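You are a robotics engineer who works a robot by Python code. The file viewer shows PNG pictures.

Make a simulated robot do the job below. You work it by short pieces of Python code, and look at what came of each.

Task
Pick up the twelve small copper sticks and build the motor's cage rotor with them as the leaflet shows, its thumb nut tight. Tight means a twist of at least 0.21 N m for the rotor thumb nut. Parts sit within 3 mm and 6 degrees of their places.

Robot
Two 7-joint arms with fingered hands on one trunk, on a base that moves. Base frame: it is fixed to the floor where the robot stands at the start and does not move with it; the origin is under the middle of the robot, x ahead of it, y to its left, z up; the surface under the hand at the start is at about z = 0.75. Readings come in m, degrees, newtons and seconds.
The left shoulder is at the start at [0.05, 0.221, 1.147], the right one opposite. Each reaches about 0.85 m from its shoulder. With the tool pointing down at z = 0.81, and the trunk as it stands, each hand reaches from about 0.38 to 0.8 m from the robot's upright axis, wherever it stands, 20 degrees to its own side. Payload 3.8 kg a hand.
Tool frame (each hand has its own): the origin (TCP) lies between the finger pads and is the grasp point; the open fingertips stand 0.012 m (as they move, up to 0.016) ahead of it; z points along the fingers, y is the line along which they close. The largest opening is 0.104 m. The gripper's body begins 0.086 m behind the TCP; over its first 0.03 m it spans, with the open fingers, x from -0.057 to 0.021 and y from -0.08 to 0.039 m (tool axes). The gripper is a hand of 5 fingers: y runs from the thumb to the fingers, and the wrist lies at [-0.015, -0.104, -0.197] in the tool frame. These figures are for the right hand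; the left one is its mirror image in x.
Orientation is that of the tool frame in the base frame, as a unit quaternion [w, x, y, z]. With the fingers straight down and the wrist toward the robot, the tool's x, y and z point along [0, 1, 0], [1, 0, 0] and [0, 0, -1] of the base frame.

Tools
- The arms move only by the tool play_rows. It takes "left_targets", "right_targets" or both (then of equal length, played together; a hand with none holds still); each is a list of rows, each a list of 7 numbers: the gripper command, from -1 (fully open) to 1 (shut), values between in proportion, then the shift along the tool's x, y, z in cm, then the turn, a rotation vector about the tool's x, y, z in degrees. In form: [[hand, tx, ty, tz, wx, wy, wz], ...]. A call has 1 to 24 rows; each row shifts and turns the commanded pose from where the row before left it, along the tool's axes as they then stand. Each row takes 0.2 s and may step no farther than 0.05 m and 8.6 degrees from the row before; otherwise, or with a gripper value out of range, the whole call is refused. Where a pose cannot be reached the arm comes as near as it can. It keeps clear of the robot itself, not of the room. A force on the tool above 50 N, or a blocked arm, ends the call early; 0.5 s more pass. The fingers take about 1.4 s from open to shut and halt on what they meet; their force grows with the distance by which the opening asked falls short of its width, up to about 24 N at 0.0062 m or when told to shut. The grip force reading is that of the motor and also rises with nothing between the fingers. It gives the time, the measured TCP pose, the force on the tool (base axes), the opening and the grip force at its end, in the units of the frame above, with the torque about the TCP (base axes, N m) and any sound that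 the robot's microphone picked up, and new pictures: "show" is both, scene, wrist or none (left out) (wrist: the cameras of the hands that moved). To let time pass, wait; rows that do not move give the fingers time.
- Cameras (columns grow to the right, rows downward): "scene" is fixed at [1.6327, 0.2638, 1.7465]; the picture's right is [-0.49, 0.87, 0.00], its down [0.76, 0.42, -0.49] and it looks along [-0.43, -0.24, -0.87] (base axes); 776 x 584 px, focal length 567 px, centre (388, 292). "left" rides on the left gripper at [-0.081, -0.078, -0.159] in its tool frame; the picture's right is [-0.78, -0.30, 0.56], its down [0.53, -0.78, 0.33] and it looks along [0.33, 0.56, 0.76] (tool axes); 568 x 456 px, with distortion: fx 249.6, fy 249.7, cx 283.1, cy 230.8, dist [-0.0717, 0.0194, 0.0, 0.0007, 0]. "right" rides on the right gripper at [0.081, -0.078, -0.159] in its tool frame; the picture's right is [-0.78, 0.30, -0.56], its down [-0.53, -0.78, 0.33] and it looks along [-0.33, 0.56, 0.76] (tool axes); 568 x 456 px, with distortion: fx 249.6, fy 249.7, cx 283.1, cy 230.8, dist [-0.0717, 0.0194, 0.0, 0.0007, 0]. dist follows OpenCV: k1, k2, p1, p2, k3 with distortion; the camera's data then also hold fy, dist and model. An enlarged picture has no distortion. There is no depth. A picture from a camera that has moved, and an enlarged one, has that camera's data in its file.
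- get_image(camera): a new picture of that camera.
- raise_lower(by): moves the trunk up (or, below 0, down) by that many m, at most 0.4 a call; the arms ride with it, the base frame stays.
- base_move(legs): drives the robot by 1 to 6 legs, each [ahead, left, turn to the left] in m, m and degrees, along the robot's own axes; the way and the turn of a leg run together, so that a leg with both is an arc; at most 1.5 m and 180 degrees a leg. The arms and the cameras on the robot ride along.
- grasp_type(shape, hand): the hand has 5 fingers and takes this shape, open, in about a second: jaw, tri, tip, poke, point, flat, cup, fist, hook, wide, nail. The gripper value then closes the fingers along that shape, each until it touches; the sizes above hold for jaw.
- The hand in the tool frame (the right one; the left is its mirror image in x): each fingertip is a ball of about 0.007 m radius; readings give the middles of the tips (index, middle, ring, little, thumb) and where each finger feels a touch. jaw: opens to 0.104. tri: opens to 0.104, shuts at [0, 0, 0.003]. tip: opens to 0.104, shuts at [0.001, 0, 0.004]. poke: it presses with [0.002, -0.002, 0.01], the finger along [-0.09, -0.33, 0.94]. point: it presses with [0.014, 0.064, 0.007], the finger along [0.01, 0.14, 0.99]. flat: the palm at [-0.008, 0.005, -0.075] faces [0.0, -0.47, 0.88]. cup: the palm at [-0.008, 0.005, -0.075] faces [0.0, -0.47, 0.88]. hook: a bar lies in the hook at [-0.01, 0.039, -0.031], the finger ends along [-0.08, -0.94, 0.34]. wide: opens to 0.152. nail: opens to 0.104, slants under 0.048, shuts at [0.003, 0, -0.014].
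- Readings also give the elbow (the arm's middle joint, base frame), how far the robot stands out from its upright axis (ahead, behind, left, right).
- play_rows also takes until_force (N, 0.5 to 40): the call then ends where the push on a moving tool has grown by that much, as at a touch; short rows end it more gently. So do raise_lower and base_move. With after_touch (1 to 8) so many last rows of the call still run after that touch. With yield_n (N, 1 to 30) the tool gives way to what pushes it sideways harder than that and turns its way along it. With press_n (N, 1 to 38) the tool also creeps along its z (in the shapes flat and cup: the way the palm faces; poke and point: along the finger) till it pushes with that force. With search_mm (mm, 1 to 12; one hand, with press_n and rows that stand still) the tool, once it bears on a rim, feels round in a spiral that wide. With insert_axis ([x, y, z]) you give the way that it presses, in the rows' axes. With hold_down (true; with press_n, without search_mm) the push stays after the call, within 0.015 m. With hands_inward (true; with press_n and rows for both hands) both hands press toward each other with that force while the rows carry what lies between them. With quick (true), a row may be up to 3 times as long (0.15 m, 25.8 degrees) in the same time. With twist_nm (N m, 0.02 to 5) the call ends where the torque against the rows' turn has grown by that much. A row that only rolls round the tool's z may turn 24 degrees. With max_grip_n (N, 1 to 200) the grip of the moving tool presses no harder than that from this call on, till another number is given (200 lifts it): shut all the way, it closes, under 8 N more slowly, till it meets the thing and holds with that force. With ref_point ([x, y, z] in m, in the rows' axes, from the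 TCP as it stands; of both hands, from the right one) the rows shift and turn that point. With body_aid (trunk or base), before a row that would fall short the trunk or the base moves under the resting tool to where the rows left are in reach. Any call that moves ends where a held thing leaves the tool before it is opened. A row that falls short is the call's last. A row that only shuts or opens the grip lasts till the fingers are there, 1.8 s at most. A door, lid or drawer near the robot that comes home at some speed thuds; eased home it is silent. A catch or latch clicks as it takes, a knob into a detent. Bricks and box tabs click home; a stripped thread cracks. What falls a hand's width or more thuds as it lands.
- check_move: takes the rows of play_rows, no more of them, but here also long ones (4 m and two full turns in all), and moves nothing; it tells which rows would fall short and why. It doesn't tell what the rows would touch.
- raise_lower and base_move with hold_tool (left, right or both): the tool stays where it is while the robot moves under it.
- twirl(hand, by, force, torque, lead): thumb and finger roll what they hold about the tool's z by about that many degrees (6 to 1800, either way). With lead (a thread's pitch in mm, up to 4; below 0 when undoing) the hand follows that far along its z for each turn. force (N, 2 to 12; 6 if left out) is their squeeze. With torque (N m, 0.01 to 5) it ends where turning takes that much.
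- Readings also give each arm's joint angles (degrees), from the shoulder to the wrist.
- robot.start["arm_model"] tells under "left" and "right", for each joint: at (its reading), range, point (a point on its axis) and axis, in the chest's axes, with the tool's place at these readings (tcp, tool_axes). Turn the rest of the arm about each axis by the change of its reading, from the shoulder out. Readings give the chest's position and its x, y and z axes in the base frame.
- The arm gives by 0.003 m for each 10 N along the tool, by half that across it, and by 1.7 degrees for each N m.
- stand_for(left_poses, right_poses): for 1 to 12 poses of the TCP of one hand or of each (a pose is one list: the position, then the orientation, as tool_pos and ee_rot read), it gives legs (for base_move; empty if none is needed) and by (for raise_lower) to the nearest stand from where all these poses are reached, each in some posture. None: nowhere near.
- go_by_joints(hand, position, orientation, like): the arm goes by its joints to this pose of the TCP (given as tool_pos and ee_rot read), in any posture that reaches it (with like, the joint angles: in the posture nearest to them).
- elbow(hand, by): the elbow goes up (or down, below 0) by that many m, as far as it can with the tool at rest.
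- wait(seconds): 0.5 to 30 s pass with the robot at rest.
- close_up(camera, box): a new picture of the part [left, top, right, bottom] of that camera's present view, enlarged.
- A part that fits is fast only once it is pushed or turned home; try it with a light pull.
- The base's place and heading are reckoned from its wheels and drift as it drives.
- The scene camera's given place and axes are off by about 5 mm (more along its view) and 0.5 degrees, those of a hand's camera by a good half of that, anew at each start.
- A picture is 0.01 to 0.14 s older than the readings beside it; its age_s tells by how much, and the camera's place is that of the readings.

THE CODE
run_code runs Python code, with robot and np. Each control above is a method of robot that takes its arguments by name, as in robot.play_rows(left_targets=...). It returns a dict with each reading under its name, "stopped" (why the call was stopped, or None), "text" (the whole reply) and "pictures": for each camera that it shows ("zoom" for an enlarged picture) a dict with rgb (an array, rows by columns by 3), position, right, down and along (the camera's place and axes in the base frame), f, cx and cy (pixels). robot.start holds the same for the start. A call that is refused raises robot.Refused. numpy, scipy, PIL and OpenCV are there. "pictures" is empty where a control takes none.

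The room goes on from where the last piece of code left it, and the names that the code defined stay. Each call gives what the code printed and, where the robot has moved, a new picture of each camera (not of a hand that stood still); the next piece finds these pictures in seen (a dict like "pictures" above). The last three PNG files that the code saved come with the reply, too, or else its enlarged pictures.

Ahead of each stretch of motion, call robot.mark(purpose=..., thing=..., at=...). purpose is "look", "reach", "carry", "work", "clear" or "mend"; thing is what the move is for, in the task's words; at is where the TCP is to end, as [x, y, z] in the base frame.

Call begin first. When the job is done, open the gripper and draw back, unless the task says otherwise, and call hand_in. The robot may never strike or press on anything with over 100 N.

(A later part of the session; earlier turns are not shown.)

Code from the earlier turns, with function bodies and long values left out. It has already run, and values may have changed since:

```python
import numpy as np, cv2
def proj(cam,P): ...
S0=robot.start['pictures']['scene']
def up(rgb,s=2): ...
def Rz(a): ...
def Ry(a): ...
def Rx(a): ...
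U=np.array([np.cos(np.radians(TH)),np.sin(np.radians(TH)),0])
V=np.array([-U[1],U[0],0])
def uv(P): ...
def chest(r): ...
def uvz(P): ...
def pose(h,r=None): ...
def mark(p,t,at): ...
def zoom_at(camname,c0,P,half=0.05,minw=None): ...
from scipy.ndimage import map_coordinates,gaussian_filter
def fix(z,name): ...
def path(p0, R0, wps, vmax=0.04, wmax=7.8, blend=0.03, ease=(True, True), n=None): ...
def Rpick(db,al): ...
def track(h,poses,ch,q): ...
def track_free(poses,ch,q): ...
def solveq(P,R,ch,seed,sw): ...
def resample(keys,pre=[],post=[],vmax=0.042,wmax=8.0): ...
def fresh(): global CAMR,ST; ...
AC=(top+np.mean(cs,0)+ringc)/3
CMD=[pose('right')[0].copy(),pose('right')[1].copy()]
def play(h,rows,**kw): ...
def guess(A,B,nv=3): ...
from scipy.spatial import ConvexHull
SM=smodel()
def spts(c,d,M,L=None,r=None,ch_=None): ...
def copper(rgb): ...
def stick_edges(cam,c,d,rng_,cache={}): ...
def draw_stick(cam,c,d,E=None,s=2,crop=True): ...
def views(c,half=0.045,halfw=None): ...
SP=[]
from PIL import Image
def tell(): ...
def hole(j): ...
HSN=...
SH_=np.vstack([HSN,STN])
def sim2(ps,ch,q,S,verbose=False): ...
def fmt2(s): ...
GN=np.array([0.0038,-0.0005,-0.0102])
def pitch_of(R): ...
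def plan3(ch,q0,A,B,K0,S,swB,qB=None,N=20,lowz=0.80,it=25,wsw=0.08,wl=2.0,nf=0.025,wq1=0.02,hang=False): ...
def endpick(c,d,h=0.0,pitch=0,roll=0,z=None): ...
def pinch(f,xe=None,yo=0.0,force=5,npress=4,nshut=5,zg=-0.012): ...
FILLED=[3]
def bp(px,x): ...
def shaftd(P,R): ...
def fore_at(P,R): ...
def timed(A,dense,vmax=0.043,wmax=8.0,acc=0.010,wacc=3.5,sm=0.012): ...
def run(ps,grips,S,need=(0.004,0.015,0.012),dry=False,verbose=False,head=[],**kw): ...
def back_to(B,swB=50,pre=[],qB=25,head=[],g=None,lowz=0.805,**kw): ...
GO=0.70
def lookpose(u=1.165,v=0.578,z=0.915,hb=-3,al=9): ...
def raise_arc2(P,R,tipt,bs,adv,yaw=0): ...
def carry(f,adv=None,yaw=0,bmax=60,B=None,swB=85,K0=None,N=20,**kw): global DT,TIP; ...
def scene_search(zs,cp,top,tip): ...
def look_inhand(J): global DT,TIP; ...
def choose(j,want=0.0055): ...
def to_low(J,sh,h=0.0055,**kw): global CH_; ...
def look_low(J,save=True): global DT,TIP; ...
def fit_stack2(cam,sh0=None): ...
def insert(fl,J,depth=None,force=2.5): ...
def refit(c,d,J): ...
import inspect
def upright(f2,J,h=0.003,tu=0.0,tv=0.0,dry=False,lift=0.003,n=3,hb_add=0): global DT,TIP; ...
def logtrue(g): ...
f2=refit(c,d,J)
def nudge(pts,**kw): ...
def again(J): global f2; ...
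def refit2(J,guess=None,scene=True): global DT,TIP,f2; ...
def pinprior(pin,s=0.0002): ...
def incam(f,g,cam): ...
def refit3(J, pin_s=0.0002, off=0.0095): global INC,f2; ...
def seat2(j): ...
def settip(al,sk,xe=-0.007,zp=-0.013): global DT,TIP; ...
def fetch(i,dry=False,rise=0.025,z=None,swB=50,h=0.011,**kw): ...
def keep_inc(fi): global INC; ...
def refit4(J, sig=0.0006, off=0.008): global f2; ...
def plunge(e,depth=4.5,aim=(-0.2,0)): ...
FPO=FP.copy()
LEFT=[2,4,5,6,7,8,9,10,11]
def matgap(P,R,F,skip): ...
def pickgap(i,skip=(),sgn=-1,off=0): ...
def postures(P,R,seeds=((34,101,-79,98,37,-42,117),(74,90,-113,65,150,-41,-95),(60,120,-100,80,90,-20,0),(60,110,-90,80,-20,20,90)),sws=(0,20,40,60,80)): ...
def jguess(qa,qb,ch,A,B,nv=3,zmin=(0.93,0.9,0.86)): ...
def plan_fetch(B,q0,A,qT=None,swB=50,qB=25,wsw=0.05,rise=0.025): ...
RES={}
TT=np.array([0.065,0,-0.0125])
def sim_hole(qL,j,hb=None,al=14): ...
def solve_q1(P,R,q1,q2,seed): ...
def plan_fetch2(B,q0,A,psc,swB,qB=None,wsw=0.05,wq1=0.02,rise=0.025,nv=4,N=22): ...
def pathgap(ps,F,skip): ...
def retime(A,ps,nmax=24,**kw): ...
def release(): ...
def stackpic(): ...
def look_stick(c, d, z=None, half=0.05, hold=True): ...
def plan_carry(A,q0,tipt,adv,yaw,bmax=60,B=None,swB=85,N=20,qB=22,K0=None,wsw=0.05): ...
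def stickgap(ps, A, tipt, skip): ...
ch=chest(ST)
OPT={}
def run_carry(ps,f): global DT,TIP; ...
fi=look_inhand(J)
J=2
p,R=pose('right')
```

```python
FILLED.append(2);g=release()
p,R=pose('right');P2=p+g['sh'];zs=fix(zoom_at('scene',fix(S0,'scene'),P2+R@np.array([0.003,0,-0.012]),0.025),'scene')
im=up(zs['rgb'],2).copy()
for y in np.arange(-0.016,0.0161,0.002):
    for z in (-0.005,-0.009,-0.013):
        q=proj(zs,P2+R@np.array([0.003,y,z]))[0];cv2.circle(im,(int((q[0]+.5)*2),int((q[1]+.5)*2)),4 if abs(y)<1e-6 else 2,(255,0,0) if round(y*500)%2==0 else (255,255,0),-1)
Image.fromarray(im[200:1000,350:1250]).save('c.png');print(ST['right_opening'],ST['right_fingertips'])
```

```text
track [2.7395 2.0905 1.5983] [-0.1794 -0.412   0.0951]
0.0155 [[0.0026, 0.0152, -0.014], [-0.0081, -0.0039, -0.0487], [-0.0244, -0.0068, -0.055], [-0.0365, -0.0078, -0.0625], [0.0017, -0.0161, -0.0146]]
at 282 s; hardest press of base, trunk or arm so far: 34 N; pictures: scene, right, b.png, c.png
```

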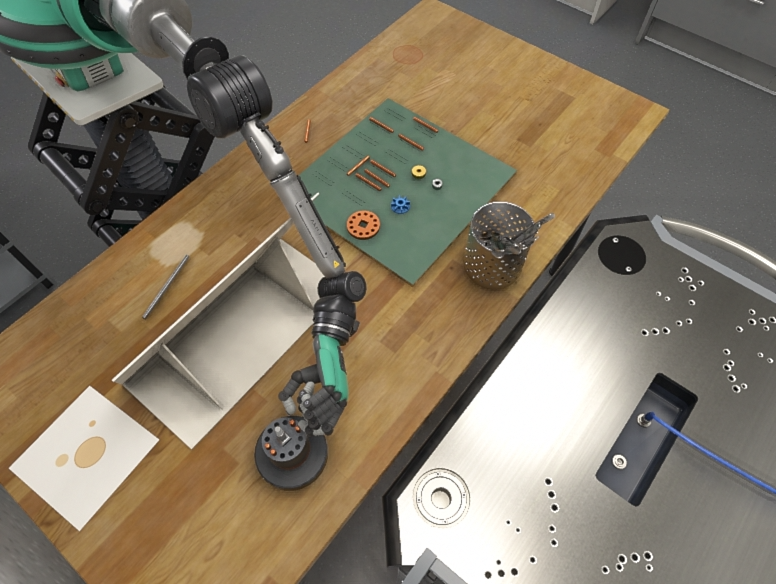

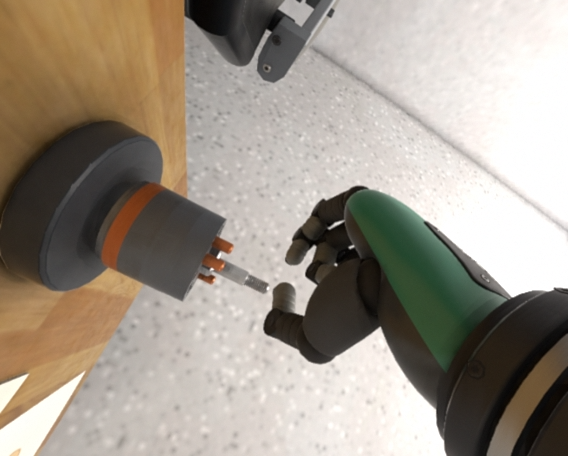

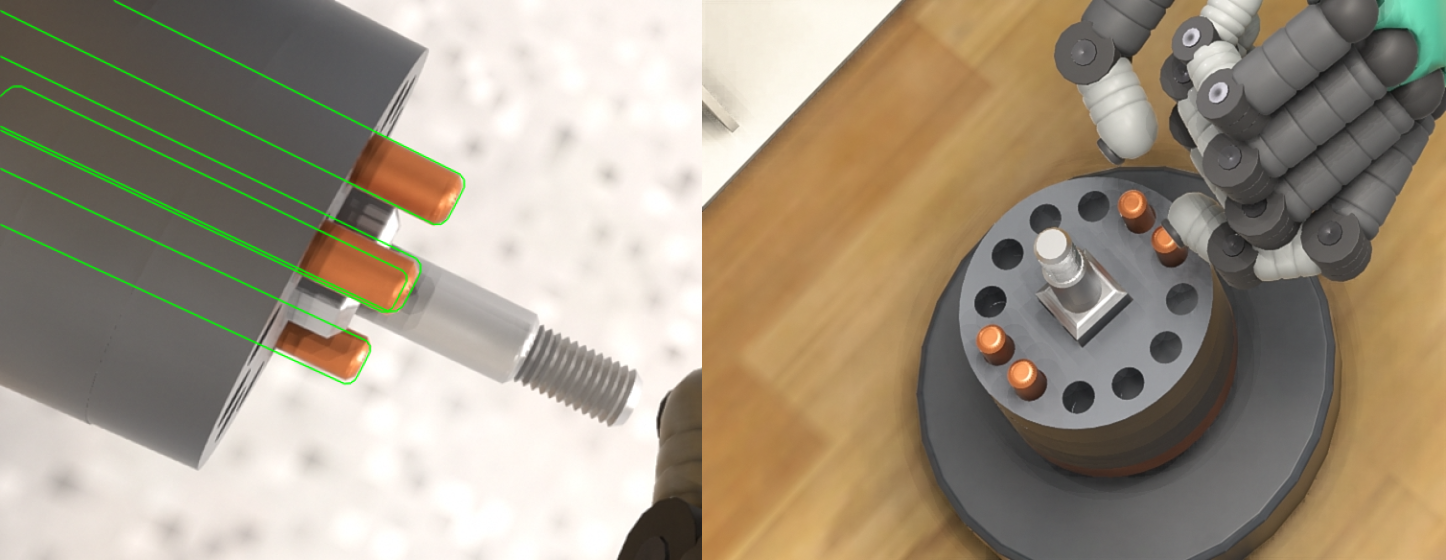

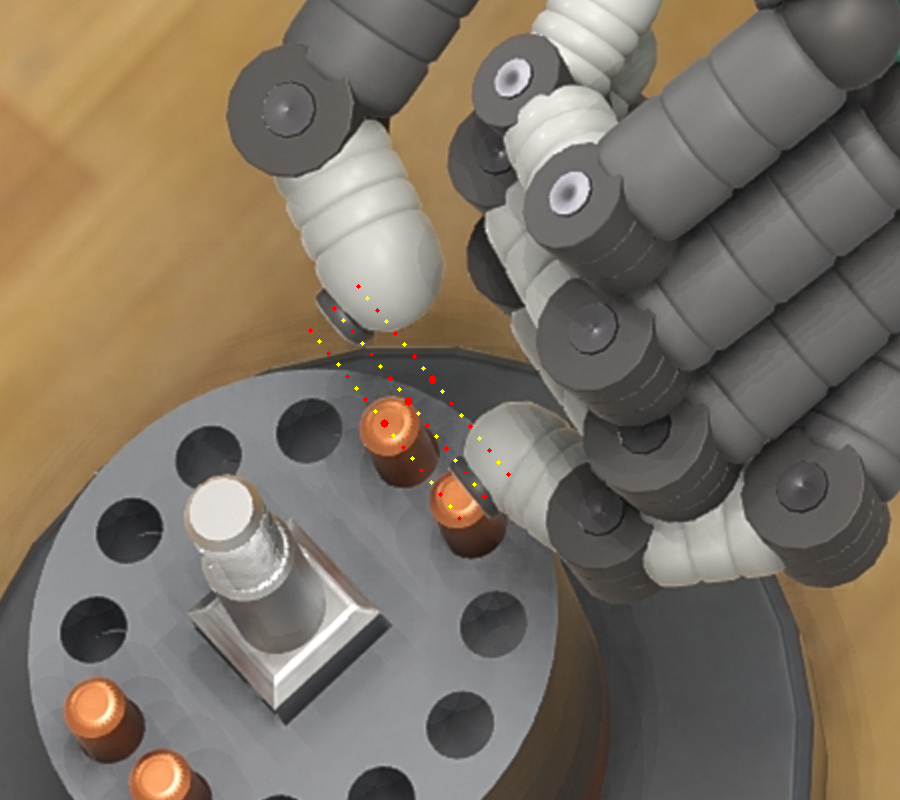

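```python
LEFT.remove(4)
def prep(i,seeds,adv=V*0.04+U*0.015,yaw=-35,z=None,roll=0,h=0.011,Pk=None):
    global ch
    ch=chest(ST);q0=np.array(ST['right_joint angles']);A=pose('right')
    P,R=Pk or endpick(SP[i][0],-SP[i][1],h=0,z=z,roll=roll);best=None
    for sd,sw in seeds:
        qT,e=solveq(P,R,ch,np.array(sd,float),sw);print(' qT',qT.round(),'sw',sw)
        psc,sc=plan_carry((P,R),qT,TT,adv,yaw);c=sc['dq']*0.3+len(psc)-min(sc['sw'],85)*0.1-min(sc['marg'].min(),12)+sc['err']*1000
        if best is None or c<best[0]: best=(c,qT,sw,psc)
    c,qT,sw,psc=best;ps,s=plan_fetch2((P+[0,0,h],R),q0,A,psc,sw,qB=qT[0],wq1=0.04,wsw=0.1)
    print('  gaps',pathgap(ps,FPO,[]));psc,sc=plan_carry((P,R),s['q'],TT,adv,yaw);print('   ',sim_hole(sc['q'],10));RES[i]=(ps,s);return ps
ps=prep(6,[((20,95,-60,83,60,-5,30),42),((-10,105,-40,83,52,10,58),50)])
```

```text
qT [ 105.   78. -146.   81.  137.   -9.  -41.] sw 42
  carry q[ 128  139 -114   75  163   79 -169] sw -15 err0.027 marg  1(j3) dq 50 fore-0.005 leaf0.027 cup0.013 arb0.062 low0.763 76 cost 1304.1 qA [ 112    0 -200   98  258   46  -76]
 qT [-63. 109.  14.  82.  12.   7.  91.] sw 50
  carry q[-11 111 -85  75  63 -54  71] sw 102 err0.000 marg  1(j1) dq 12 fore0.043 leaf0.030 cup0.091 arb0.062 low0.763 29 cost 14.3 qA [-68 134  19  98  44 -82  82]
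  fetch q[ 55  84 -86  83 105 -17 -19] sw  25 err0.000 marg  3(j3) dq 16 fore0.019 leaf0.030 cup0.080 arb0.021 low0.773 27 cost 32.4
  gaps {6: 9.0}
  carry q[  43  114 -110   75   43  -68   58] sw  70 err0.000 marg  9(j6) dq 30 fore0.025 leaf0.030 cup0.070 arb0.062 low0.763 28 cost 10.9 qA [ 56  67 -83  98  11 -98  53]
    j10 q[  31   86 -146   40   95  -39   56] sw 122 err0.000 marg  1(j3) dq 19 fore0.009 leaf0.039 cup0.202 arb0.000 low0.846
at 282 s; hardest press of base, trunk or arm so far: 34 N; pictures: none, as the robot has not moved
```

```python
def raise_arc3(P,R,tipt,bs,adv,yaw=0,b0=8):
    tip=P+R@tipt;out=[];sg=-1 if pitch_of(R@Ry(-5))>pitch_of(R) else 1;ro=np.degrees(np.arcsin(R[2,1]))
    for b in bs:
        w=(max(0,b-30)/30)**2;y=max(b-b0,0);y=(y*y/(y+8))/((60-b0)**2/(68-b0))
        Rn=Rz(yaw*y)@R@Rx(-ro*min(b/40,1))@Ry(sg*b);T=tip+np.array([0,0,0.0025*min(b/20,1)+0.018*w])+adv*w;out.append((T-Rn@tipt,Rn))
    return out
def plan_carry(A,q0,tipt,adv,yaw,bmax=60,B=None,swB=85,N=20,qB=22,K0=None,wsw=0.05,b0=8):
    pv=raise_arc3(*A,tipt,np.arange(2,bmax+0.1,2),adv,yaw,b0);qA=track_free(pv,ch,q0)[-1][0];B=B or lookpose(u=1.155)
    if K0 is None: K0=[(np.array([P[0],P[1],max(P[2],0.9)]),R) for P,R in guess(pv[-1],B)]
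    k,cost=plan3(ch,qA,pv[-1],B,K0,SH_,swB,qB=qB,hang=True,wsw=wsw,lowz=0.80,N=N)
    for kk in (1,1.04,1.08,1.14):
        ps=timed(A,resample(k,pre=pv),vmax=min(0.042*kk,0.048),wmax=min(7.8*kk,8.45),acc=0.009*kk**2,wacc=3*kk**2,sm=0.02)
        if len(ps)<=24: break
    s=sim2(ps,ch,q0,SH_);print('  carry',fmt2(s),len(ps),'cost %.1f'%cost,'qA',np.round(qA).astype(int));return ps,s
print('roll sign check',np.degrees(np.arcsin((Rpick(87,0)@Rx(5))[2,1])))
q0=np.array(ST['right_joint angles']);A=pose('right');B=endpick(SP[6][0],-SP[6][1],h=0.011)
RES[6]=plan_fetch(B,q0,A,None,40,qB=None,wsw=0.05);P,R=endpick(SP[6][0],-SP[6][1],h=0)
for yaw,adv,b0 in ((-40,V*0.04+U*0.02,8),(-55,V*0.04+U*0.03,8),(-40,V*0.06+U*0.03,4)):
    pv=raise_arc3(P,R,TT,np.arange(4,61,4),adv,yaw,b0);print(np.round([o[0] for o in track('right',pv,ch,RES[6][1]['q'])][::2]).astype(int).tolist())
    psc,sc=plan_carry((P,R),RES[6][1]['q'],TT,adv,yaw,b0=b0);print('    ',stickgap(psc,(P,R),TT,[6]))
```

```text
roll sign check -5.000000000000001
  fetch q[  77   84 -110   83  109  -15  -21] sw  28 err0.000 marg  3(j3) dq  9 fore0.019 leaf0.038 cup0.078 arb0.021 low0.773 22 cost 12.4
[[79, 84, -114, 85, 89, -13, -3], [80, 85, -112, 92, 47, -19, 33], [78, 86, -110, 99, 26, -32, 53], [78, 84, -110, 104, 19, -48, 61], [78, 80, -110, 106, 17, -64, 64], [78, 75, -110, 105, 18, -78, 65], [78, 69, -110, 101, 20, -89, 65], [78, 65, -110, 96, 23, -99, 63]]
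  carry q[  73  120 -118   76   27  -77   46] sw  46 err0.000 marg  9(j6) dq 37 fore0.023 leaf0.030 cup0.069 arb0.069 low0.763 26 cost 12.5 qA [  77   65 -109   96   23  -99   62]
     ({'nut': 18.4, 11: 17.4}, {})
[[79, 84, -114, 85, 89, -13, -3], [79, 86, -112, 93, 47, -19, 35], [78, 86, -110, 100, 26, -35, 56], [78, 83, -110, 105, 20, -53, 64], [78, 78, -110, 105, 20, -70, 68], [78, 71, -109, 102, 24, -85, 70], [78, 65, -109, 97, 29, -97, 70], [78, 60, -108, 88, 34, -106, 68]]
  carry q[  68  119 -117   76   30  -76   49] sw  50 err0.000 marg  9(j6) dq 37 fore0.024 leaf0.035 cup0.039 arb0.069 low0.763 28 cost 12.2 qA [  77   60 -107   88   34 -106   68]
     ({'nut': 16.4, 11: 17.4}, {})
[[79, 84, -114, 85, 89, -13, -3], [79, 86, -112, 93, 44, -20, 39], [78, 86, -110, 100, 26, -34, 55], [78, 84, -110, 104, 19, -50, 62], [78, 79, -110, 106, 18, -65, 65], [78, 75, -110, 105, 18, -78, 65], [78, 71, -110, 101, 20, -88, 64], [78, 67, -111, 96, 22, -96, 62]]
  carry q[  73  120 -118   76   27  -77   46] sw  46 err0.000 marg  9(j6) dq 38 fore0.023 leaf0.030 cup0.071 arb0.069 low0.763 26 cost 12.1 qA [  77   68 -110   96   22  -96   62]
     ({'nut': 15.6, 11: 17.4}, {})
at 282 s; hardest press of base, trunk or arm so far: 34 N; pictures: none, as the robot has not moved
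```

```python
def plan_fetch(B,q0,A,swB=50,qB=25,wsw=0.05,wq1=0.02,rise=0.025,K0=None,N=20):
    pre=[(A[0]+[0,0,rise*0.6],A[1]),(A[0]+[0,0,rise]-U*0.008,A[1])];A1=pre[-1];qA=track_free(path(*A,pre,0.02,5,0.005)[0],ch,q0)[-1][0]
    B1=(B[0]+[0,0,0.020],B[1]);K0=K0 or [(np.array([P[0],P[1],max(P[2],0.86)]),R) for P,R in guess(A1,B1)]
    k,cost=plan3(ch,qA,A1,B1,K0,HSN,swB,lowz=0.805,qB=qB,wsw=wsw,wq1=wq1,N=N)
    for kk in (1,1.04,1.08,1.14):
        ps=timed(A,resample(k,pre=pre,post=[B]),vmax=min(0.043*kk,0.048),wmax=min(8*kk,8.45),acc=0.014*kk,wacc=4*kk)
        if len(ps)<=24: break
    s=sim2(ps,ch,q0,HSN);print('  fetch',fmt2(s),len(ps),'cost %.1f'%cost);return ps,s
for qB,wq in ((40,0.06),(10,0.08)):
    o=plan_fetch(B,q0,A,35,qB,wq1=wq,rise=0.015);OPT[qB]=o
    for yaw,adv in ((-10,V*0.03+U*0.01),(-25,V*0.05+U*0.03)):
        psc,sc=plan_carry((P,R),o[1]['q'],TT,adv,yaw,b0=20);print('   ',sim_hole(sc['q'],10))
```

```text
fetch q[  67   84 -100   83  107  -16  -20] sw  27 err0.000 marg  4(j3) dq 12 fore0.018 leaf0.030 cup0.096 arb0.023 low0.773 22 cost 15.1
  carry q[  61  117 -116   76   34  -74   51] sw  56 err0.000 marg 14(j6) dq 32 fore0.024 leaf0.030 cup0.074 arb0.069 low0.763 26 cost 12.9 qA [  66   77 -101  108   -1  -78   52]
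    j10 q[ 115  119 -146   40   21  -62   38] sw  33 err0.000 marg  1(j3) dq 25 fore-0.007 leaf0.039 cup0.202 arb0.000 low0.846
  carry q[  59  117 -115   76   35  -74   52] sw  57 err0.000 marg  9(j6) dq 34 fore0.025 leaf0.030 cup0.072 arb0.069 low0.763 25 cost 11.6 qA [  67   75 -100  104    8  -88   55]
    j10 q[  31   86 -146   40   95  -39   56] sw 122 err0.000 marg  1(j3) dq 25 fore0.009 leaf0.039 cup0.202 arb0.000 low0.846
  fetch q[ 45  84 -75  83 103 -18 -19] sw  24 err0.000 marg  4(j3) dq 11 fore0.019 leaf0.029 cup0.059 arb0.023 low0.773 24 cost 20.5
  carry q[  33  113 -105   76   47  -67   60] sw  75 err0.000 marg 16(j6) dq 28 fore0.025 leaf0.030 cup0.069 arb0.069 low0.763 26 cost 11.8 qA [ 44  77 -76 108  -4 -78  47]
    j10 q[  30   86 -144   40   95  -40   56] sw 122 err0.000 marg  3(j3) dq 17 fore0.009 leaf0.039 cup0.202 arb0.000 low0.846
  carry q[  33  113 -105   76   47  -67   60] sw  75 err0.000 marg 12(j6) dq 29 fore0.025 leaf0.030 cup0.074 arb0.069 low0.763 25 cost 10.5 qA [ 45  74 -75 104   4 -89  50]
    j10 q[  30   86 -144   40   95  -40   56] sw 122 err0.000 marg  3(j3) dq 16 fore0.009 leaf0.039 cup0.202 arb0.000 low0.846
at 282 s; hardest press of base, trunk or arm so far: 34 N; pictures: none, as the robot has not moved
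```

```python
ps=OPT[10][0];print(pathgap(ps,FPO,[]));mark('reach','small copper stick',ps[-1][0]);run(ps,GO,HSN);tell();print(ST['right_joint angles']);f=look_stick(*SP[6])
```

```text
{6: 9.0}
q[ 45  84 -75  83 103 -18 -19] sw  24 err0.000 marg  4(j3) dq 11 fore0.019 leaf0.029 cup0.059 arb0.023 low0.773 24
  track [ 1.9667 -1.3199 -0.0298] [ 0.0929 -0.347   0.3315]
 t 287.0 None F [-0.5, -0.3, -0.3] None op 0.0155 gf 0.1 tips [[0.0026, 0.0152, -0.014], [0.0017, -0.0161, -0.0146]] [array([0.5125, 0.3436, 0.7844]), array([0.5438, 0.3433, 0.785 ])] touch None
[38.9, 83.9, -67.9, 83.6, 100.4, -19.0, -17.1]
  stick n [113] med 0.291 dz -0.5 moved [ 0.2  0.5 -0.5] end in tool [-9.2 -2.9  4.7] alpha -0.2 skew 0.3
at 287 s; hardest press of base, trunk or arm so far: 34 N; pictures: scene, right, b.png
```

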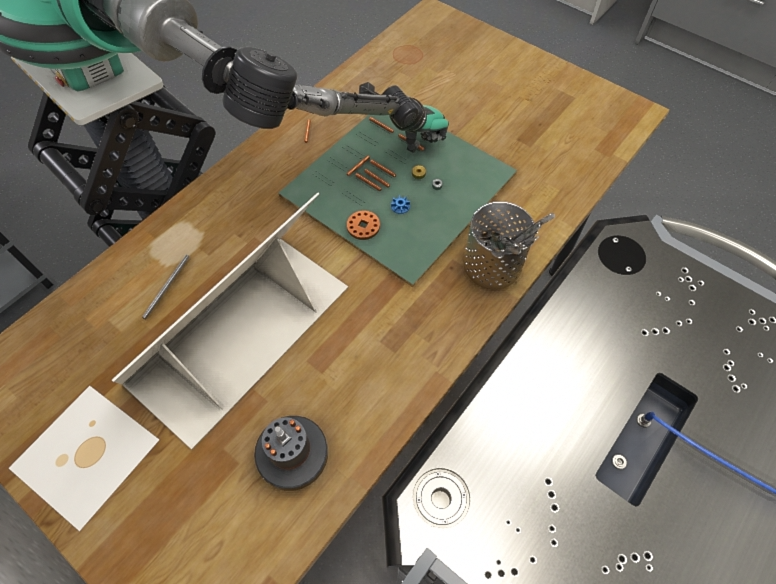

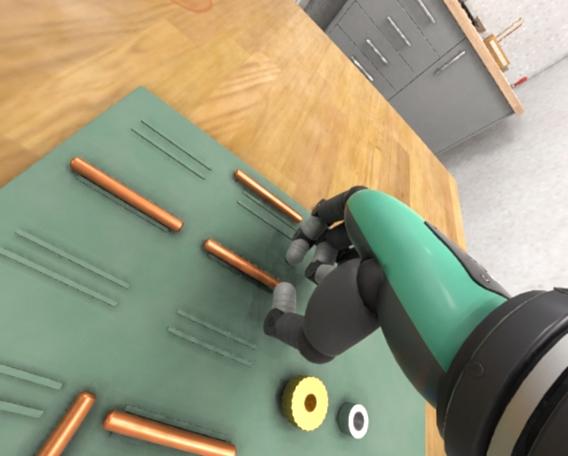

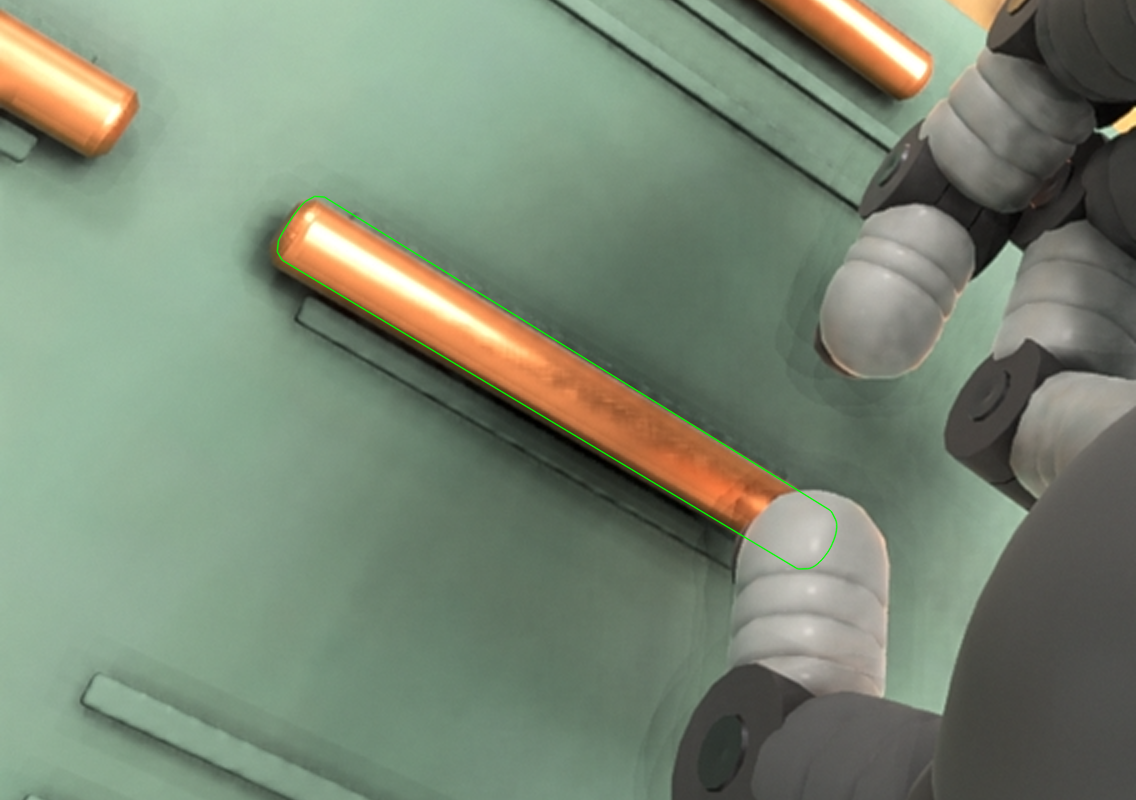

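```python
p,R=pose('right');print(uvz(ps[-1][0]),uvz(p),uvz(CMD[0]),GN,ST['chest position'])
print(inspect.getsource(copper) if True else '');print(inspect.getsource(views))
zw=f['cams'][1];im=draw_stick(zw,f['c'],f['d'],None,s=3)
for qq in f['E'][0]['E']: cv2.circle(im,(int((qq[0]+.5)*3),int((qq[1]+.5)*3)),2,(0,0,255),-1)
Image.fromarray(im[330:1000,350:1350]).save('b.png')
```

```text
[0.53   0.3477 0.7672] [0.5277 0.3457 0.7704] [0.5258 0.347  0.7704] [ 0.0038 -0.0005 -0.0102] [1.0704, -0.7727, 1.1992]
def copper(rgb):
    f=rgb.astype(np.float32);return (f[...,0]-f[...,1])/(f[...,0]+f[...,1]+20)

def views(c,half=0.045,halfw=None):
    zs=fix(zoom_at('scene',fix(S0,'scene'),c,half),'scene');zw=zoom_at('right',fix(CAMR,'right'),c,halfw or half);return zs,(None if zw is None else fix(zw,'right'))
at 287 s; hardest press of base, trunk or arm so far: 34 N; pictures: b.png
```

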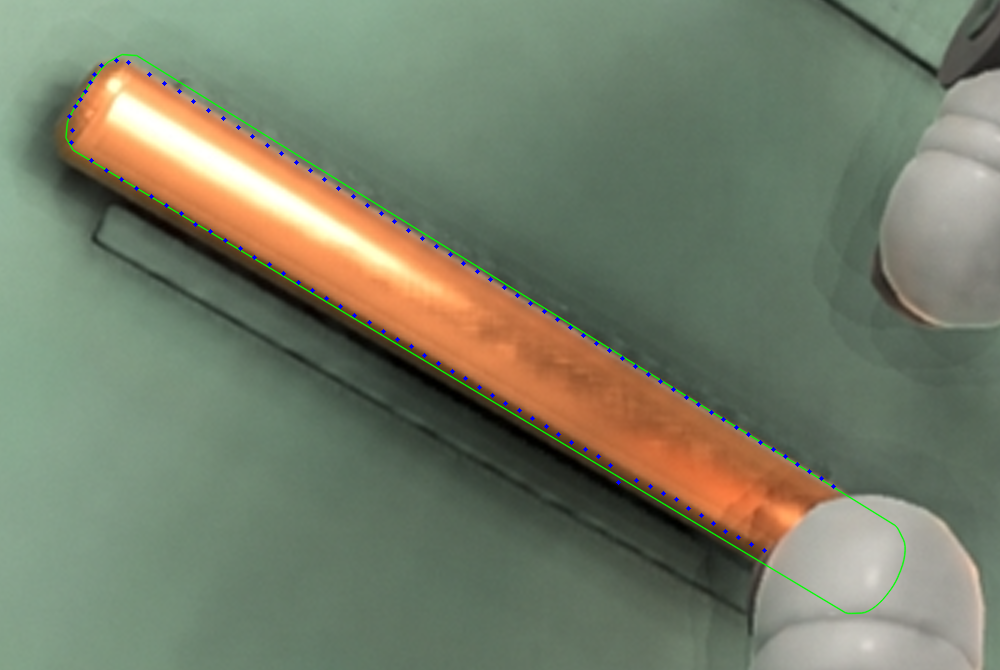

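```python
stick_edges_grad=stick_edges
def stick_edges_outer(cam,c,d,rng_):
    I=gaussian_filter(cam['rgb'].astype(np.float32),(0.7,0.7,0));q=proj(cam,spts(c,d,SM));hv=ConvexHull(q).vertices;pxm=cam['f']/np.linalg.norm(c-cam['position']);S=[];step=max(2.0,0.0006*pxm);acc=0
    for i0,i1 in zip(hv,np.roll(hv,-1)):
        e=q[i1]-q[i0];l=np.linalg.norm(e)
        if l<1e-6: continue
        nrm=np.array([e[1],-e[0]])/l
        if SM[i0,0]!=SM[i1,0]:
            for t in np.linspace(0.02,0.98,max(4,int(l/(step*2)))): S.append((i0,i1,t,nrm))
        else:
            acc+=l
            if acc>=step: acc=0;S.append((i0,i1,0.5,nrm))
    i0=np.array([s[0] for s in S]);i1=np.array([s[1] for s in S]);t=np.array([s[2] for s in S]);N=np.array([s[3] for s in S])
    X=spts(c,d,SM);p=proj(cam,X[i0]*(1-t[:,None])+X[i1]*t[:,None]);R_=(rng_+0.0008)*pxm+1.5;ss=np.arange(-R_,R_,0.25)
    XY=p[:,None,:]+ss[None,:,None]*N[:,None,:];pr=np.stack([map_coordinates(I[...,k],[XY[...,1],XY[...,0]],order=1,mode='nearest') for k in range(3)],-1);cp=copper(pr);out=[];k_=int(0.0007*pxm/0.25)
    for j in range(len(p)):
        ks=np.where((cp[j,:-1]>0.045)&(cp[j,1:]<=0.045))[0];ks=[k for k in ks if k_<=k<len(ss)-k_ and cp[j,k-k_]>0.08 and cp[j,k+k_]<0.005 and pr[j,k+k_,1]>pr[j,k+k_,2]-3]
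        if not ks: continue
        k=min(ks,key=lambda k:abs(ss[k]))
        if pr[j,k+k_].min()>90 and cp[j,k+k_]>-0.02: continue   # a grey finger
        out.append((j,ss[k]+0.25*(cp[j,k]-0.045)/(cp[j,k]-cp[j,k+1])))
    if not out: return None
    js=np.array([o[0] for o in out]);off=np.array([o[1] for o in out])
    return dict(cam=cam,i0=i0[js],i1=i1[js],t=t[js],N=N[js],E=p[js]+off[:,None]*N[js],pxm=pxm,n=len(p))
_ls=look_stick
def look_stick(*a,**k):
    global stick_edges
    stick_edges=stick_edges_outer
    try: return _ls(*a,**k)
    finally: stick_edges=stick_edges_grad
f=look_stick(*SP[6])
```

```text
stick n [109] med 0.080 dz 0.4 moved [0.7 0.  0.4] end in tool [-8.8 -3.   3.8] alpha -0.3 skew -0.4
at 287 s; hardest press of base, trunk or arm so far: 34 N; pictures: b.png
```

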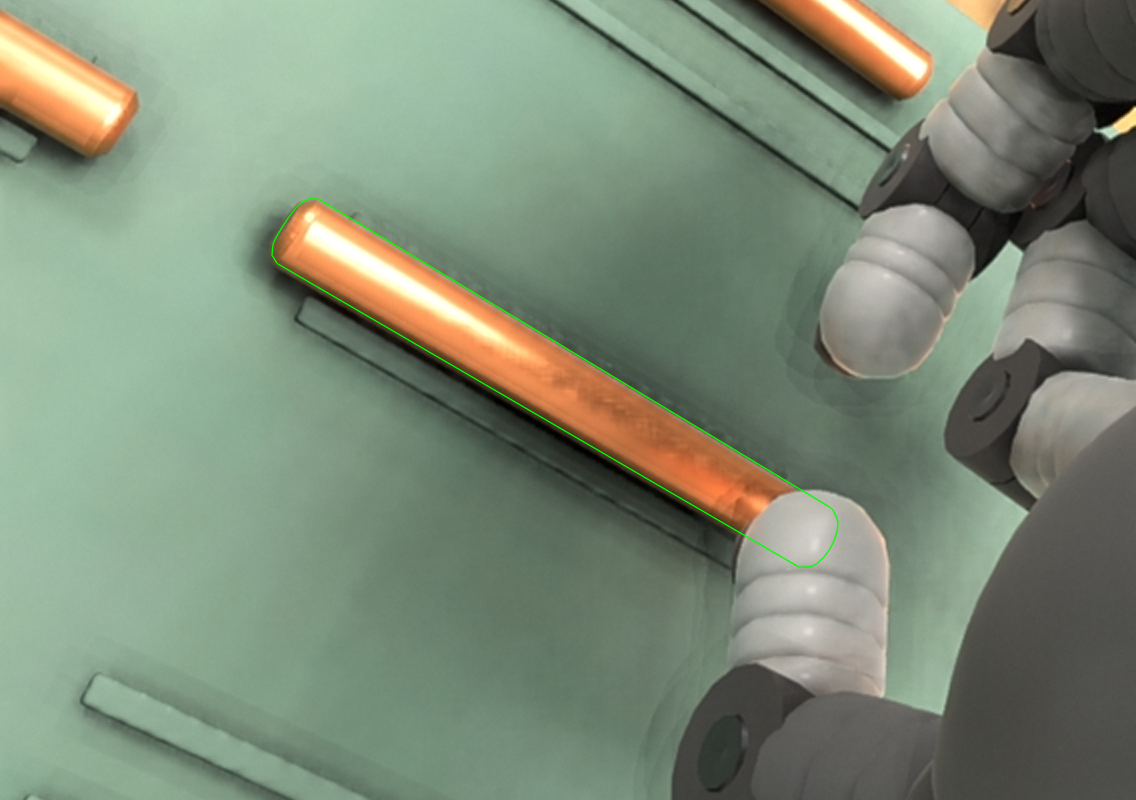

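```python
mark('reach','small copper stick',pose('right')[0]-[0,0,0.016])
pinch(f,yo=-0.001,xe=-0.007,zg=-0.009);f=look_stick(f['c'],f['d']);print(ST['right_joint angles'])
```

```text
track [0. 0. 0.] [0. 0. 0.]
 t 290.4 None F [3.9, -0.4, 1.9] [1.63, 0.09, 1.61] op 0.0056 gf 4.8 tips [[0.0038, 0.007, -0.0151], [0.0022, -0.0129, -0.0152]] [array([0.5231, 0.344 , 0.7702]), array([0.5431, 0.3448, 0.7703])] touch [[0.0021, 0.0015, -0.0114], None, None, None, [-0.0011, -0.0067, -0.0077]]
  stick n [108] med 0.182 dz 1.0 moved [ 1.  -0.7  1. ] end in tool [ -6.3  -2.1 -12.2] alpha -0.2 skew 0.5
[37.6, 82.3, -67.9, 81.3, 103.0, -17.9, -20.4]
at 290 s; hardest press of base, trunk or arm so far: 34 N; pictures: scene, right, b.png
```

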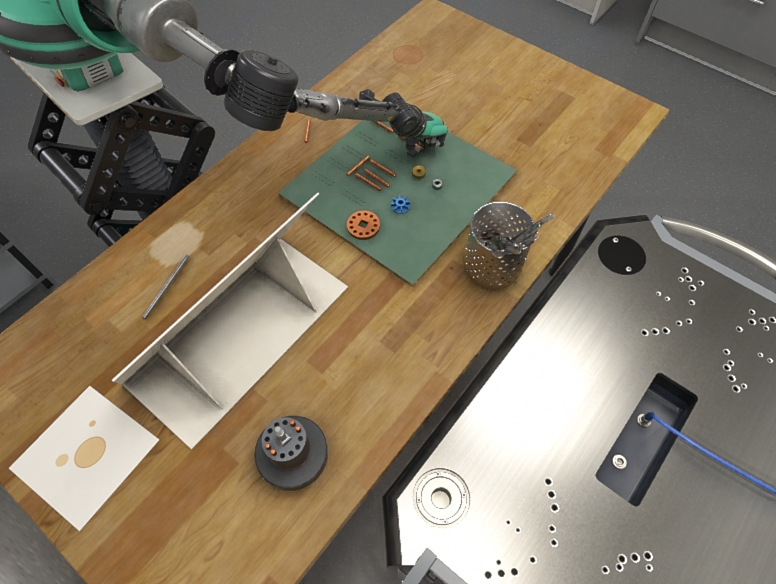

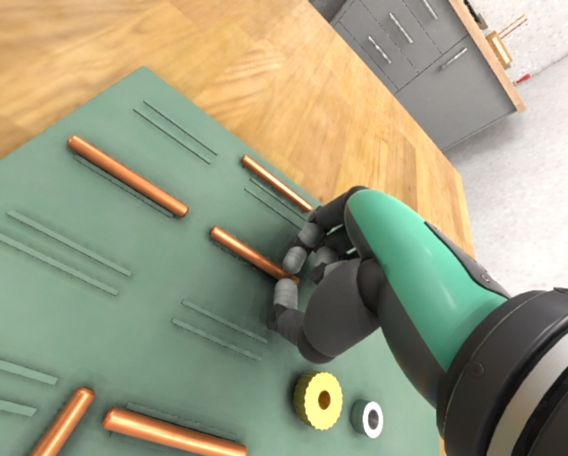

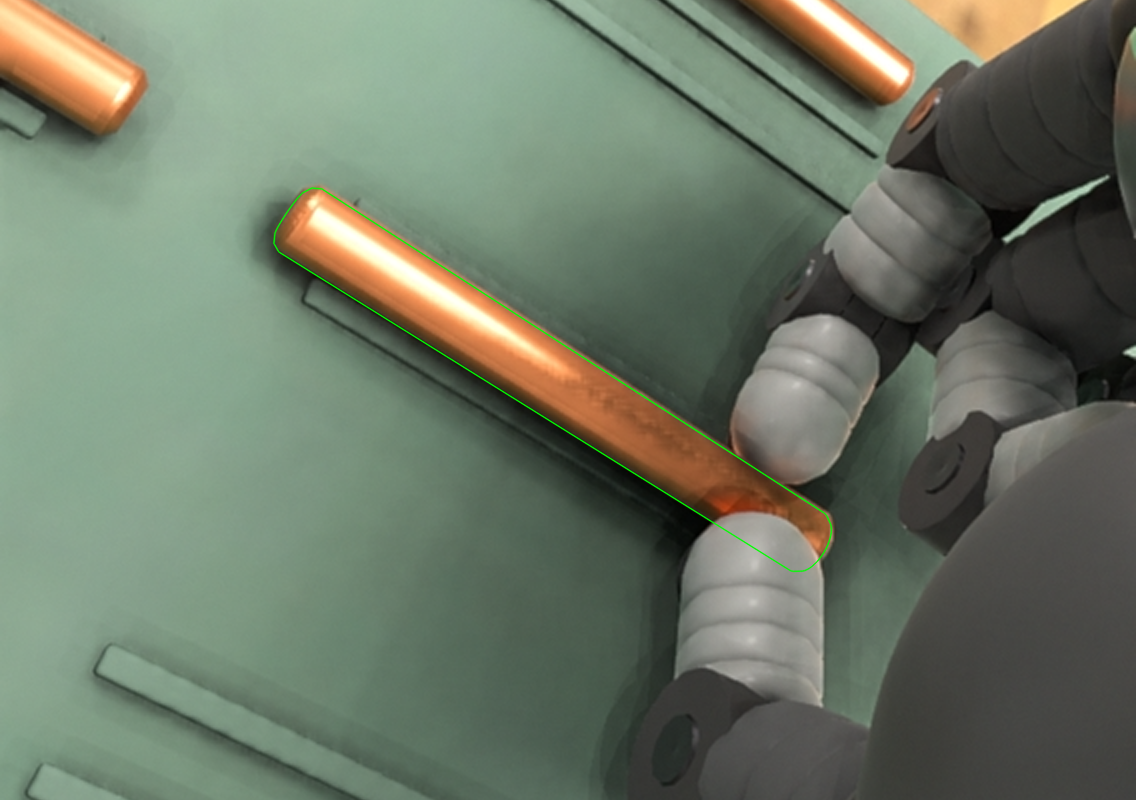

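```python
mark('work','pinch on the copper stick',pose('right')[0]+[0,0,0.002])
play('right',[[1,0,0,-0.09,0,0,0],[1,0,0,-0.06,0,0,0],[1,0,0,-0.04,0,0,0],[1,0,0,0,0,0,0]]);tell();f=look_stick(f['c'],f['d'])
```

```text
track [ 0.5988 -0.2054 -0.1073] [ 0.0601 -0.0071 -0.0213]
 t 291.7 None F [-0.6, -0.1, -0.2] None op 0.0035 gf 4.1 tips [[0.0044, 0.0072, -0.0134], [0.0023, -0.0117, -0.0165]] [array([0.5235, 0.3432, 0.7703]), array([0.5425, 0.3445, 0.7734])] touch [[0.0012, 0.0006, -0.0096], None, None, None, [0.0019, -0.0053, -0.0107]]
  stick n [101] med 0.323 dz 0.5 moved [-0.7 -0.1  0.5] end in tool [-6.4 -1.4 -9.8] alpha -0.2 skew 1.4
at 292 s; hardest press of base, trunk or arm so far: 34 N; pictures: scene, b.png
```

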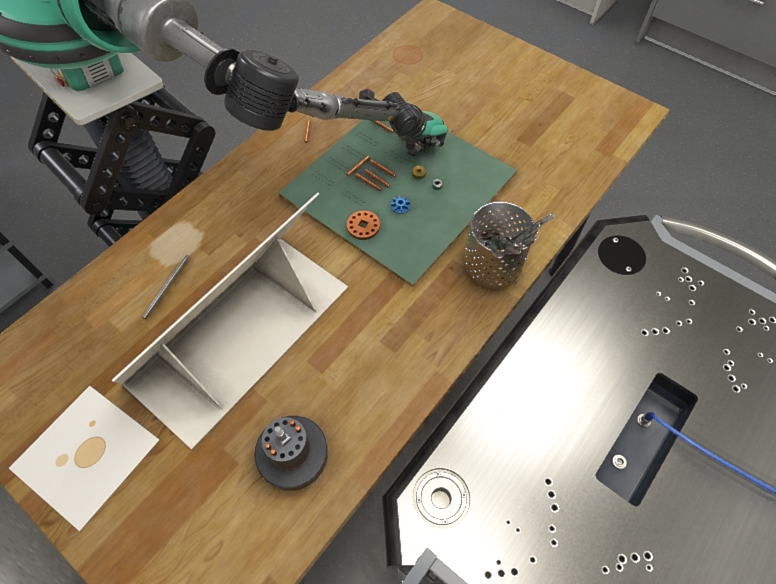

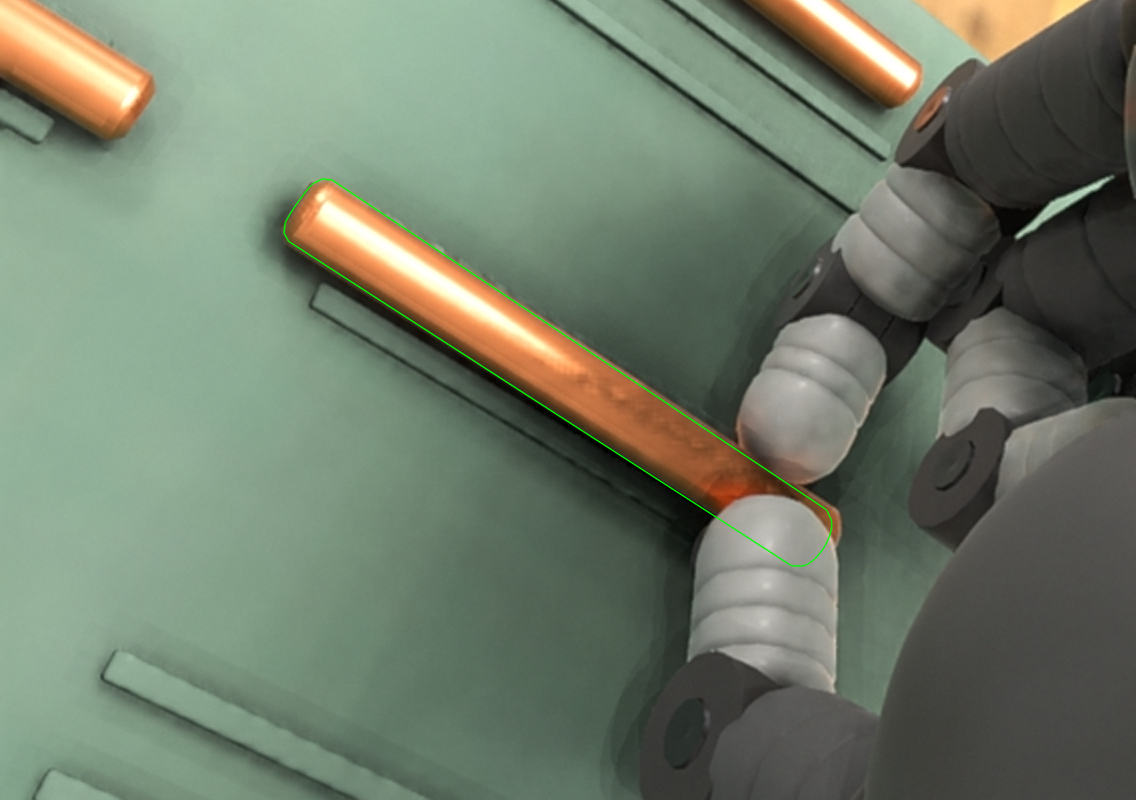

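```python
def opts(f,i,cands,tipt=None,holes=(10,)):
    global ch,A,q0,OPT
    ch=chest(ST);A=pose('right');q0=np.array(ST['right_joint angles']);tipt=f['top']+f['dt']*0.072 if tipt is None else tipt;OPT={}
    for yaw,adv,b0 in cands:
        OPT[len(OPT)]=o=plan_carry(A,q0,tipt,adv,yaw,b0=b0);print('    ',stickgap(o[0],A,tipt,[i]))
        for j in holes: print('   ',sim_hole(o[1]['q'],j))
opts(f,6,((-25,V*0.05+U*0.03,20),(-32,V*0.06+U*0.035,20)),tipt=np.array([0.0655,0.0,-0.0108]))
```

```text
carry q[  25  112 -101   76   50  -65   62] sw  80 err0.000 marg 12(j6) dq 29 fore0.024 leaf0.030 cup0.090 arb0.069 low0.763 25 cost 10.5 qA [ 39  74 -68 105   2 -89  49]
     ({'nut': 19.4, 11: 16.3}, {})
    j10 q[  21   86 -135   40   94  -40   56] sw 121 err0.000 marg 12(j3) dq 14 fore0.009 leaf0.039 cup0.202 arb0.000 low0.846
  carry q[  24  112 -101   76   50  -64   63] sw  81 err0.000 marg 10(j6) dq 29 fore0.028 leaf0.030 cup0.074 arb0.069 low0.763 25 cost 9.9 qA [ 40  72 -67 101   5 -93  50]
     ({'nut': 15.5, 11: 16.3}, {})
    j10 q[  20   86 -134   40   94  -40   56] sw 121 err0.000 marg 13(j3) dq 13 fore0.009 leaf0.039 cup0.202 arb0.000 low0.846
at 292 s; hardest press of base, trunk or arm so far: 34 N; pictures: none, as the robot has not moved
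```

```python
run_carry(OPT[0][0][:24],f);tell();print(ST['right_joint angles']);J=10;fi=look_inhand(J);I2=keep_inc(fi)
for j in (10,7): to_low(j,fi['g']['sh'],h=0.005,dry=True)
```

```text
q[  25  112 -100   76   49  -66   62] sw  79 err0.000 marg 12(j6) dq 29 fore0.024 leaf0.030 cup0.090 arb0.074 low0.763 24
  track [-0.6621  0.5221 -2.4586] [-0.0789  0.4375 -0.1445]
 t 297.1 None F [0.1, -1.0, -0.1] None op 0.002 gf 5.3 tips [[0.0048, 0.0059, -0.0143], [0.0035, -0.0116, -0.0155]] [array([1.1467, 0.5889, 0.9707]), array([1.1449, 0.5715, 0.9722])] touch [[0.0013, 0.0002, -0.0085], None, None, None, [0.0012, -0.0067, -0.0106]]
[25.9, 110.8, -100.4, 74.9, 49.7, -65.6, 61.8]
  inhand [121, 67] med 0.032 sc 0.34 tip [65.7 -1.7  1. ] top [ -5.2  -4.3 -11.1] a 9.7 sk 2.1 stack [3.2 1.3 2.8] [121, 69, 21] 0.019 op 0.002
  wrist-only minus two-view: tip [-1.1  -0.45  0.03] top [-0.27 -0.1   0.04]
  j10 hb -7 al 12 roll -2 depth 5.5 fore 0.037 reach 0.599 tilt 2.3
  shaft gap fingers 0.0111 stick 0.0142
q[  26   91 -134   47   78  -40   62] sw 115 err0.000 marg 13(j3) dq  5 fore0.017 leaf0.037 cup0.185 arb0.008 low0.853 11
NOT RUN
  j7 hb -18 al 12 roll -2 depth 5.5 fore 0.040 reach 0.594 tilt 2.3
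  shaft gap fingers 0.0126 stick 0.0142
q[  29   93 -130   50   84  -51   56] sw 107 err0.000 marg 17(j3) dq  5 fore0.020 leaf0.037 cup0.184 arb0.007 low0.853 11
NOT RUN
at 297 s; hardest press of base, trunk or arm so far: 34 N; pictures: scene, right, b.png
```

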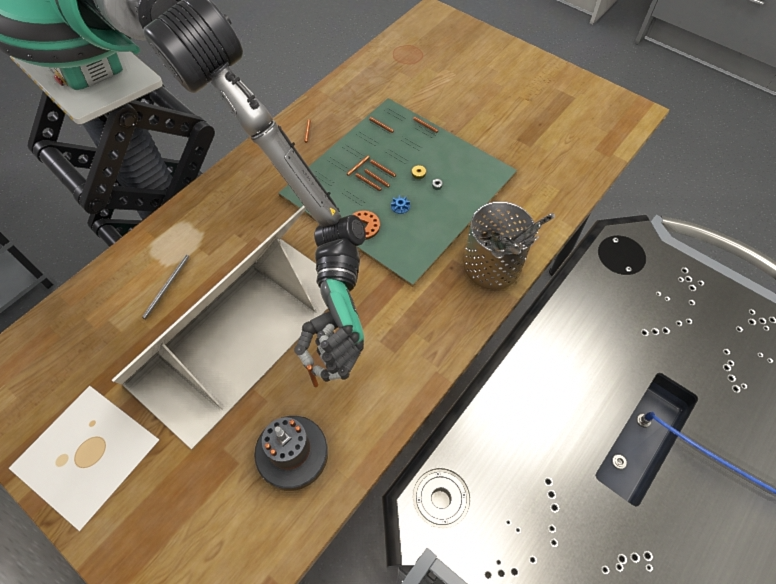

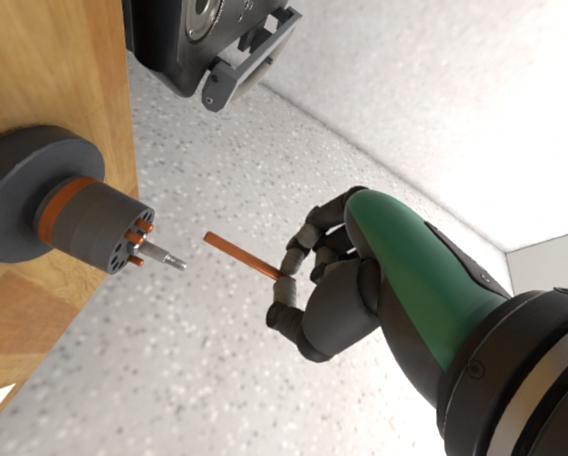

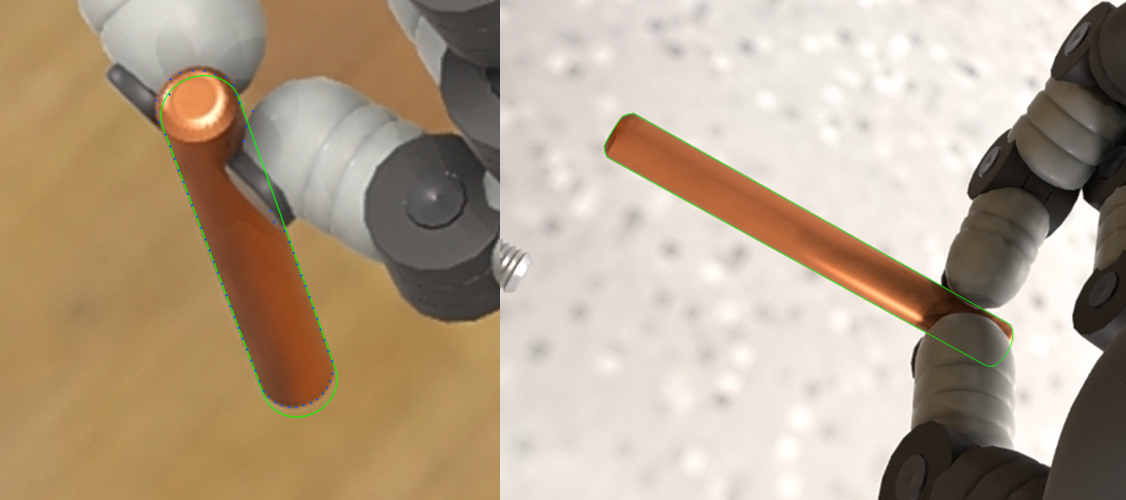

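```python
for j in (11,6,5): to_low(j,fi['g']['sh'],h=0.005,dry=True)
print([ (j,np.round(uv(hole(j))-uv(np.array([AC[0],AC[1],0])),4)) for j in range(12)])
```

```text
j11 hb -4 al 12 roll -4 depth 5.0 fore 0.041 reach 0.598 tilt 3.0
  shaft gap fingers 0.0106 stick 0.0125
q[  25   92 -130   48   74  -38   61] sw 112 err0.000 marg 17(j3) dq  5 fore0.021 leaf0.037 cup0.184 arb0.007 low0.856 10
NOT RUN
  j6 hb -23 al 15 roll -4 depth 4.0 fore 0.051 reach 0.598 tilt 5.6
  shaft gap fingers 0.0072 stick 0.0138
q[  31   94 -129   47   92  -52   49] sw 104 err0.000 marg 18(j3) dq  7 fore0.031 leaf0.038 cup0.183 arb0.001 low0.864 10
NOT RUN
  j5 hb -12 al 9 roll -4 depth 4.5 fore 0.035 reach 0.573 tilt 2.0
  shaft gap fingers 0.0069 stick 0.0164
q[  26   99 -117   60   67  -56   61] sw  97 err0.000 marg 30(j3) dq  3 fore0.013 leaf0.036 cup0.184 arb0.004 low0.847 9
NOT RUN
[(0, array([-0.0035,  0.0265])), (1, array([-0.0162,  0.0213])), (2, array([-0.0246,  0.0105])), (3, array([-0.0265, -0.0031])), (4, array([-0.0213, -0.0158])), (5, array([-0.0105, -0.0242])), (6, array([ 0.0031, -0.0261])), (7, array([ 0.0158, -0.0209])), (8, array([ 0.0242, -0.0101])), (9, array([0.0261, 0.0035])), (10, array([0.0209, 0.0162])), (11, array([0.0101, 0.0246]))]
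at 297 s; hardest press of base, trunk or arm so far: 34 N; pictures: none, as the robot has not moved
```

```python
J=6;to_low(J,fi['g']['sh'],h=0.005);tell();print(ST['right_joint angles']);refit4(J);
def gapnow(dz):
    p,R=pose('right');return [round(shaftd(p+f2['g']['sh']-[0,0,z/1000],R)*1000,1) for z in dz]
print(gapnow((0,5,7,8,9)))
```

```text
j6 hb -23 al 15 roll -4 depth 4.0 fore 0.051 reach 0.598 tilt 5.6
  shaft gap fingers 0.0072 stick 0.0138
q[  31   94 -129   47   92  -52   49] sw 104 err0.000 marg 18(j3) dq  7 fore0.031 leaf0.038 cup0.183 arb0.001 low0.864 10
  track [ 1.2656  0.1715 -2.8536] [-0.118   0.0013  0.136 ]
 t 299.5 None F [0.9, -0.3, -0.8] None op 0.002 gf 4.8 tips [[0.0048, 0.0059, -0.0143], [0.0035, -0.0116, -0.0155]] [array([1.2479, 0.5614, 0.9155]), array([1.2407, 0.5456, 0.9181])] touch [[0.0019, 0.0014, -0.0087], None, None, None, [0.0015, -0.0064, -0.0097]]
[28.8, 93.4, -128.0, 46.7, 92.4, -51.9, 48.8]
  carried [ 1.34 -0.16  5.71] | wrist [121] 0.016 [ 1.35 -0.44  5.68] | both [121, 20] 0.012 [ 0.85 -0.46  5.75] | tilt [-5.2  0.2] top moved [ 0.01 -0.03 -0.02] [-0.17 -0.04  0.01] [122, 64, 24]
  true-cmd [2.92 1.2  0.72] sh [1.65 1.03 3.58]
[np.float64(8.3), np.float64(4.2), np.float64(2.8), np.float64(2.2), np.float64(1.6)]
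at 299 s; hardest press of base, trunk or arm so far: 34 N; pictures: scene, right, b.png
```

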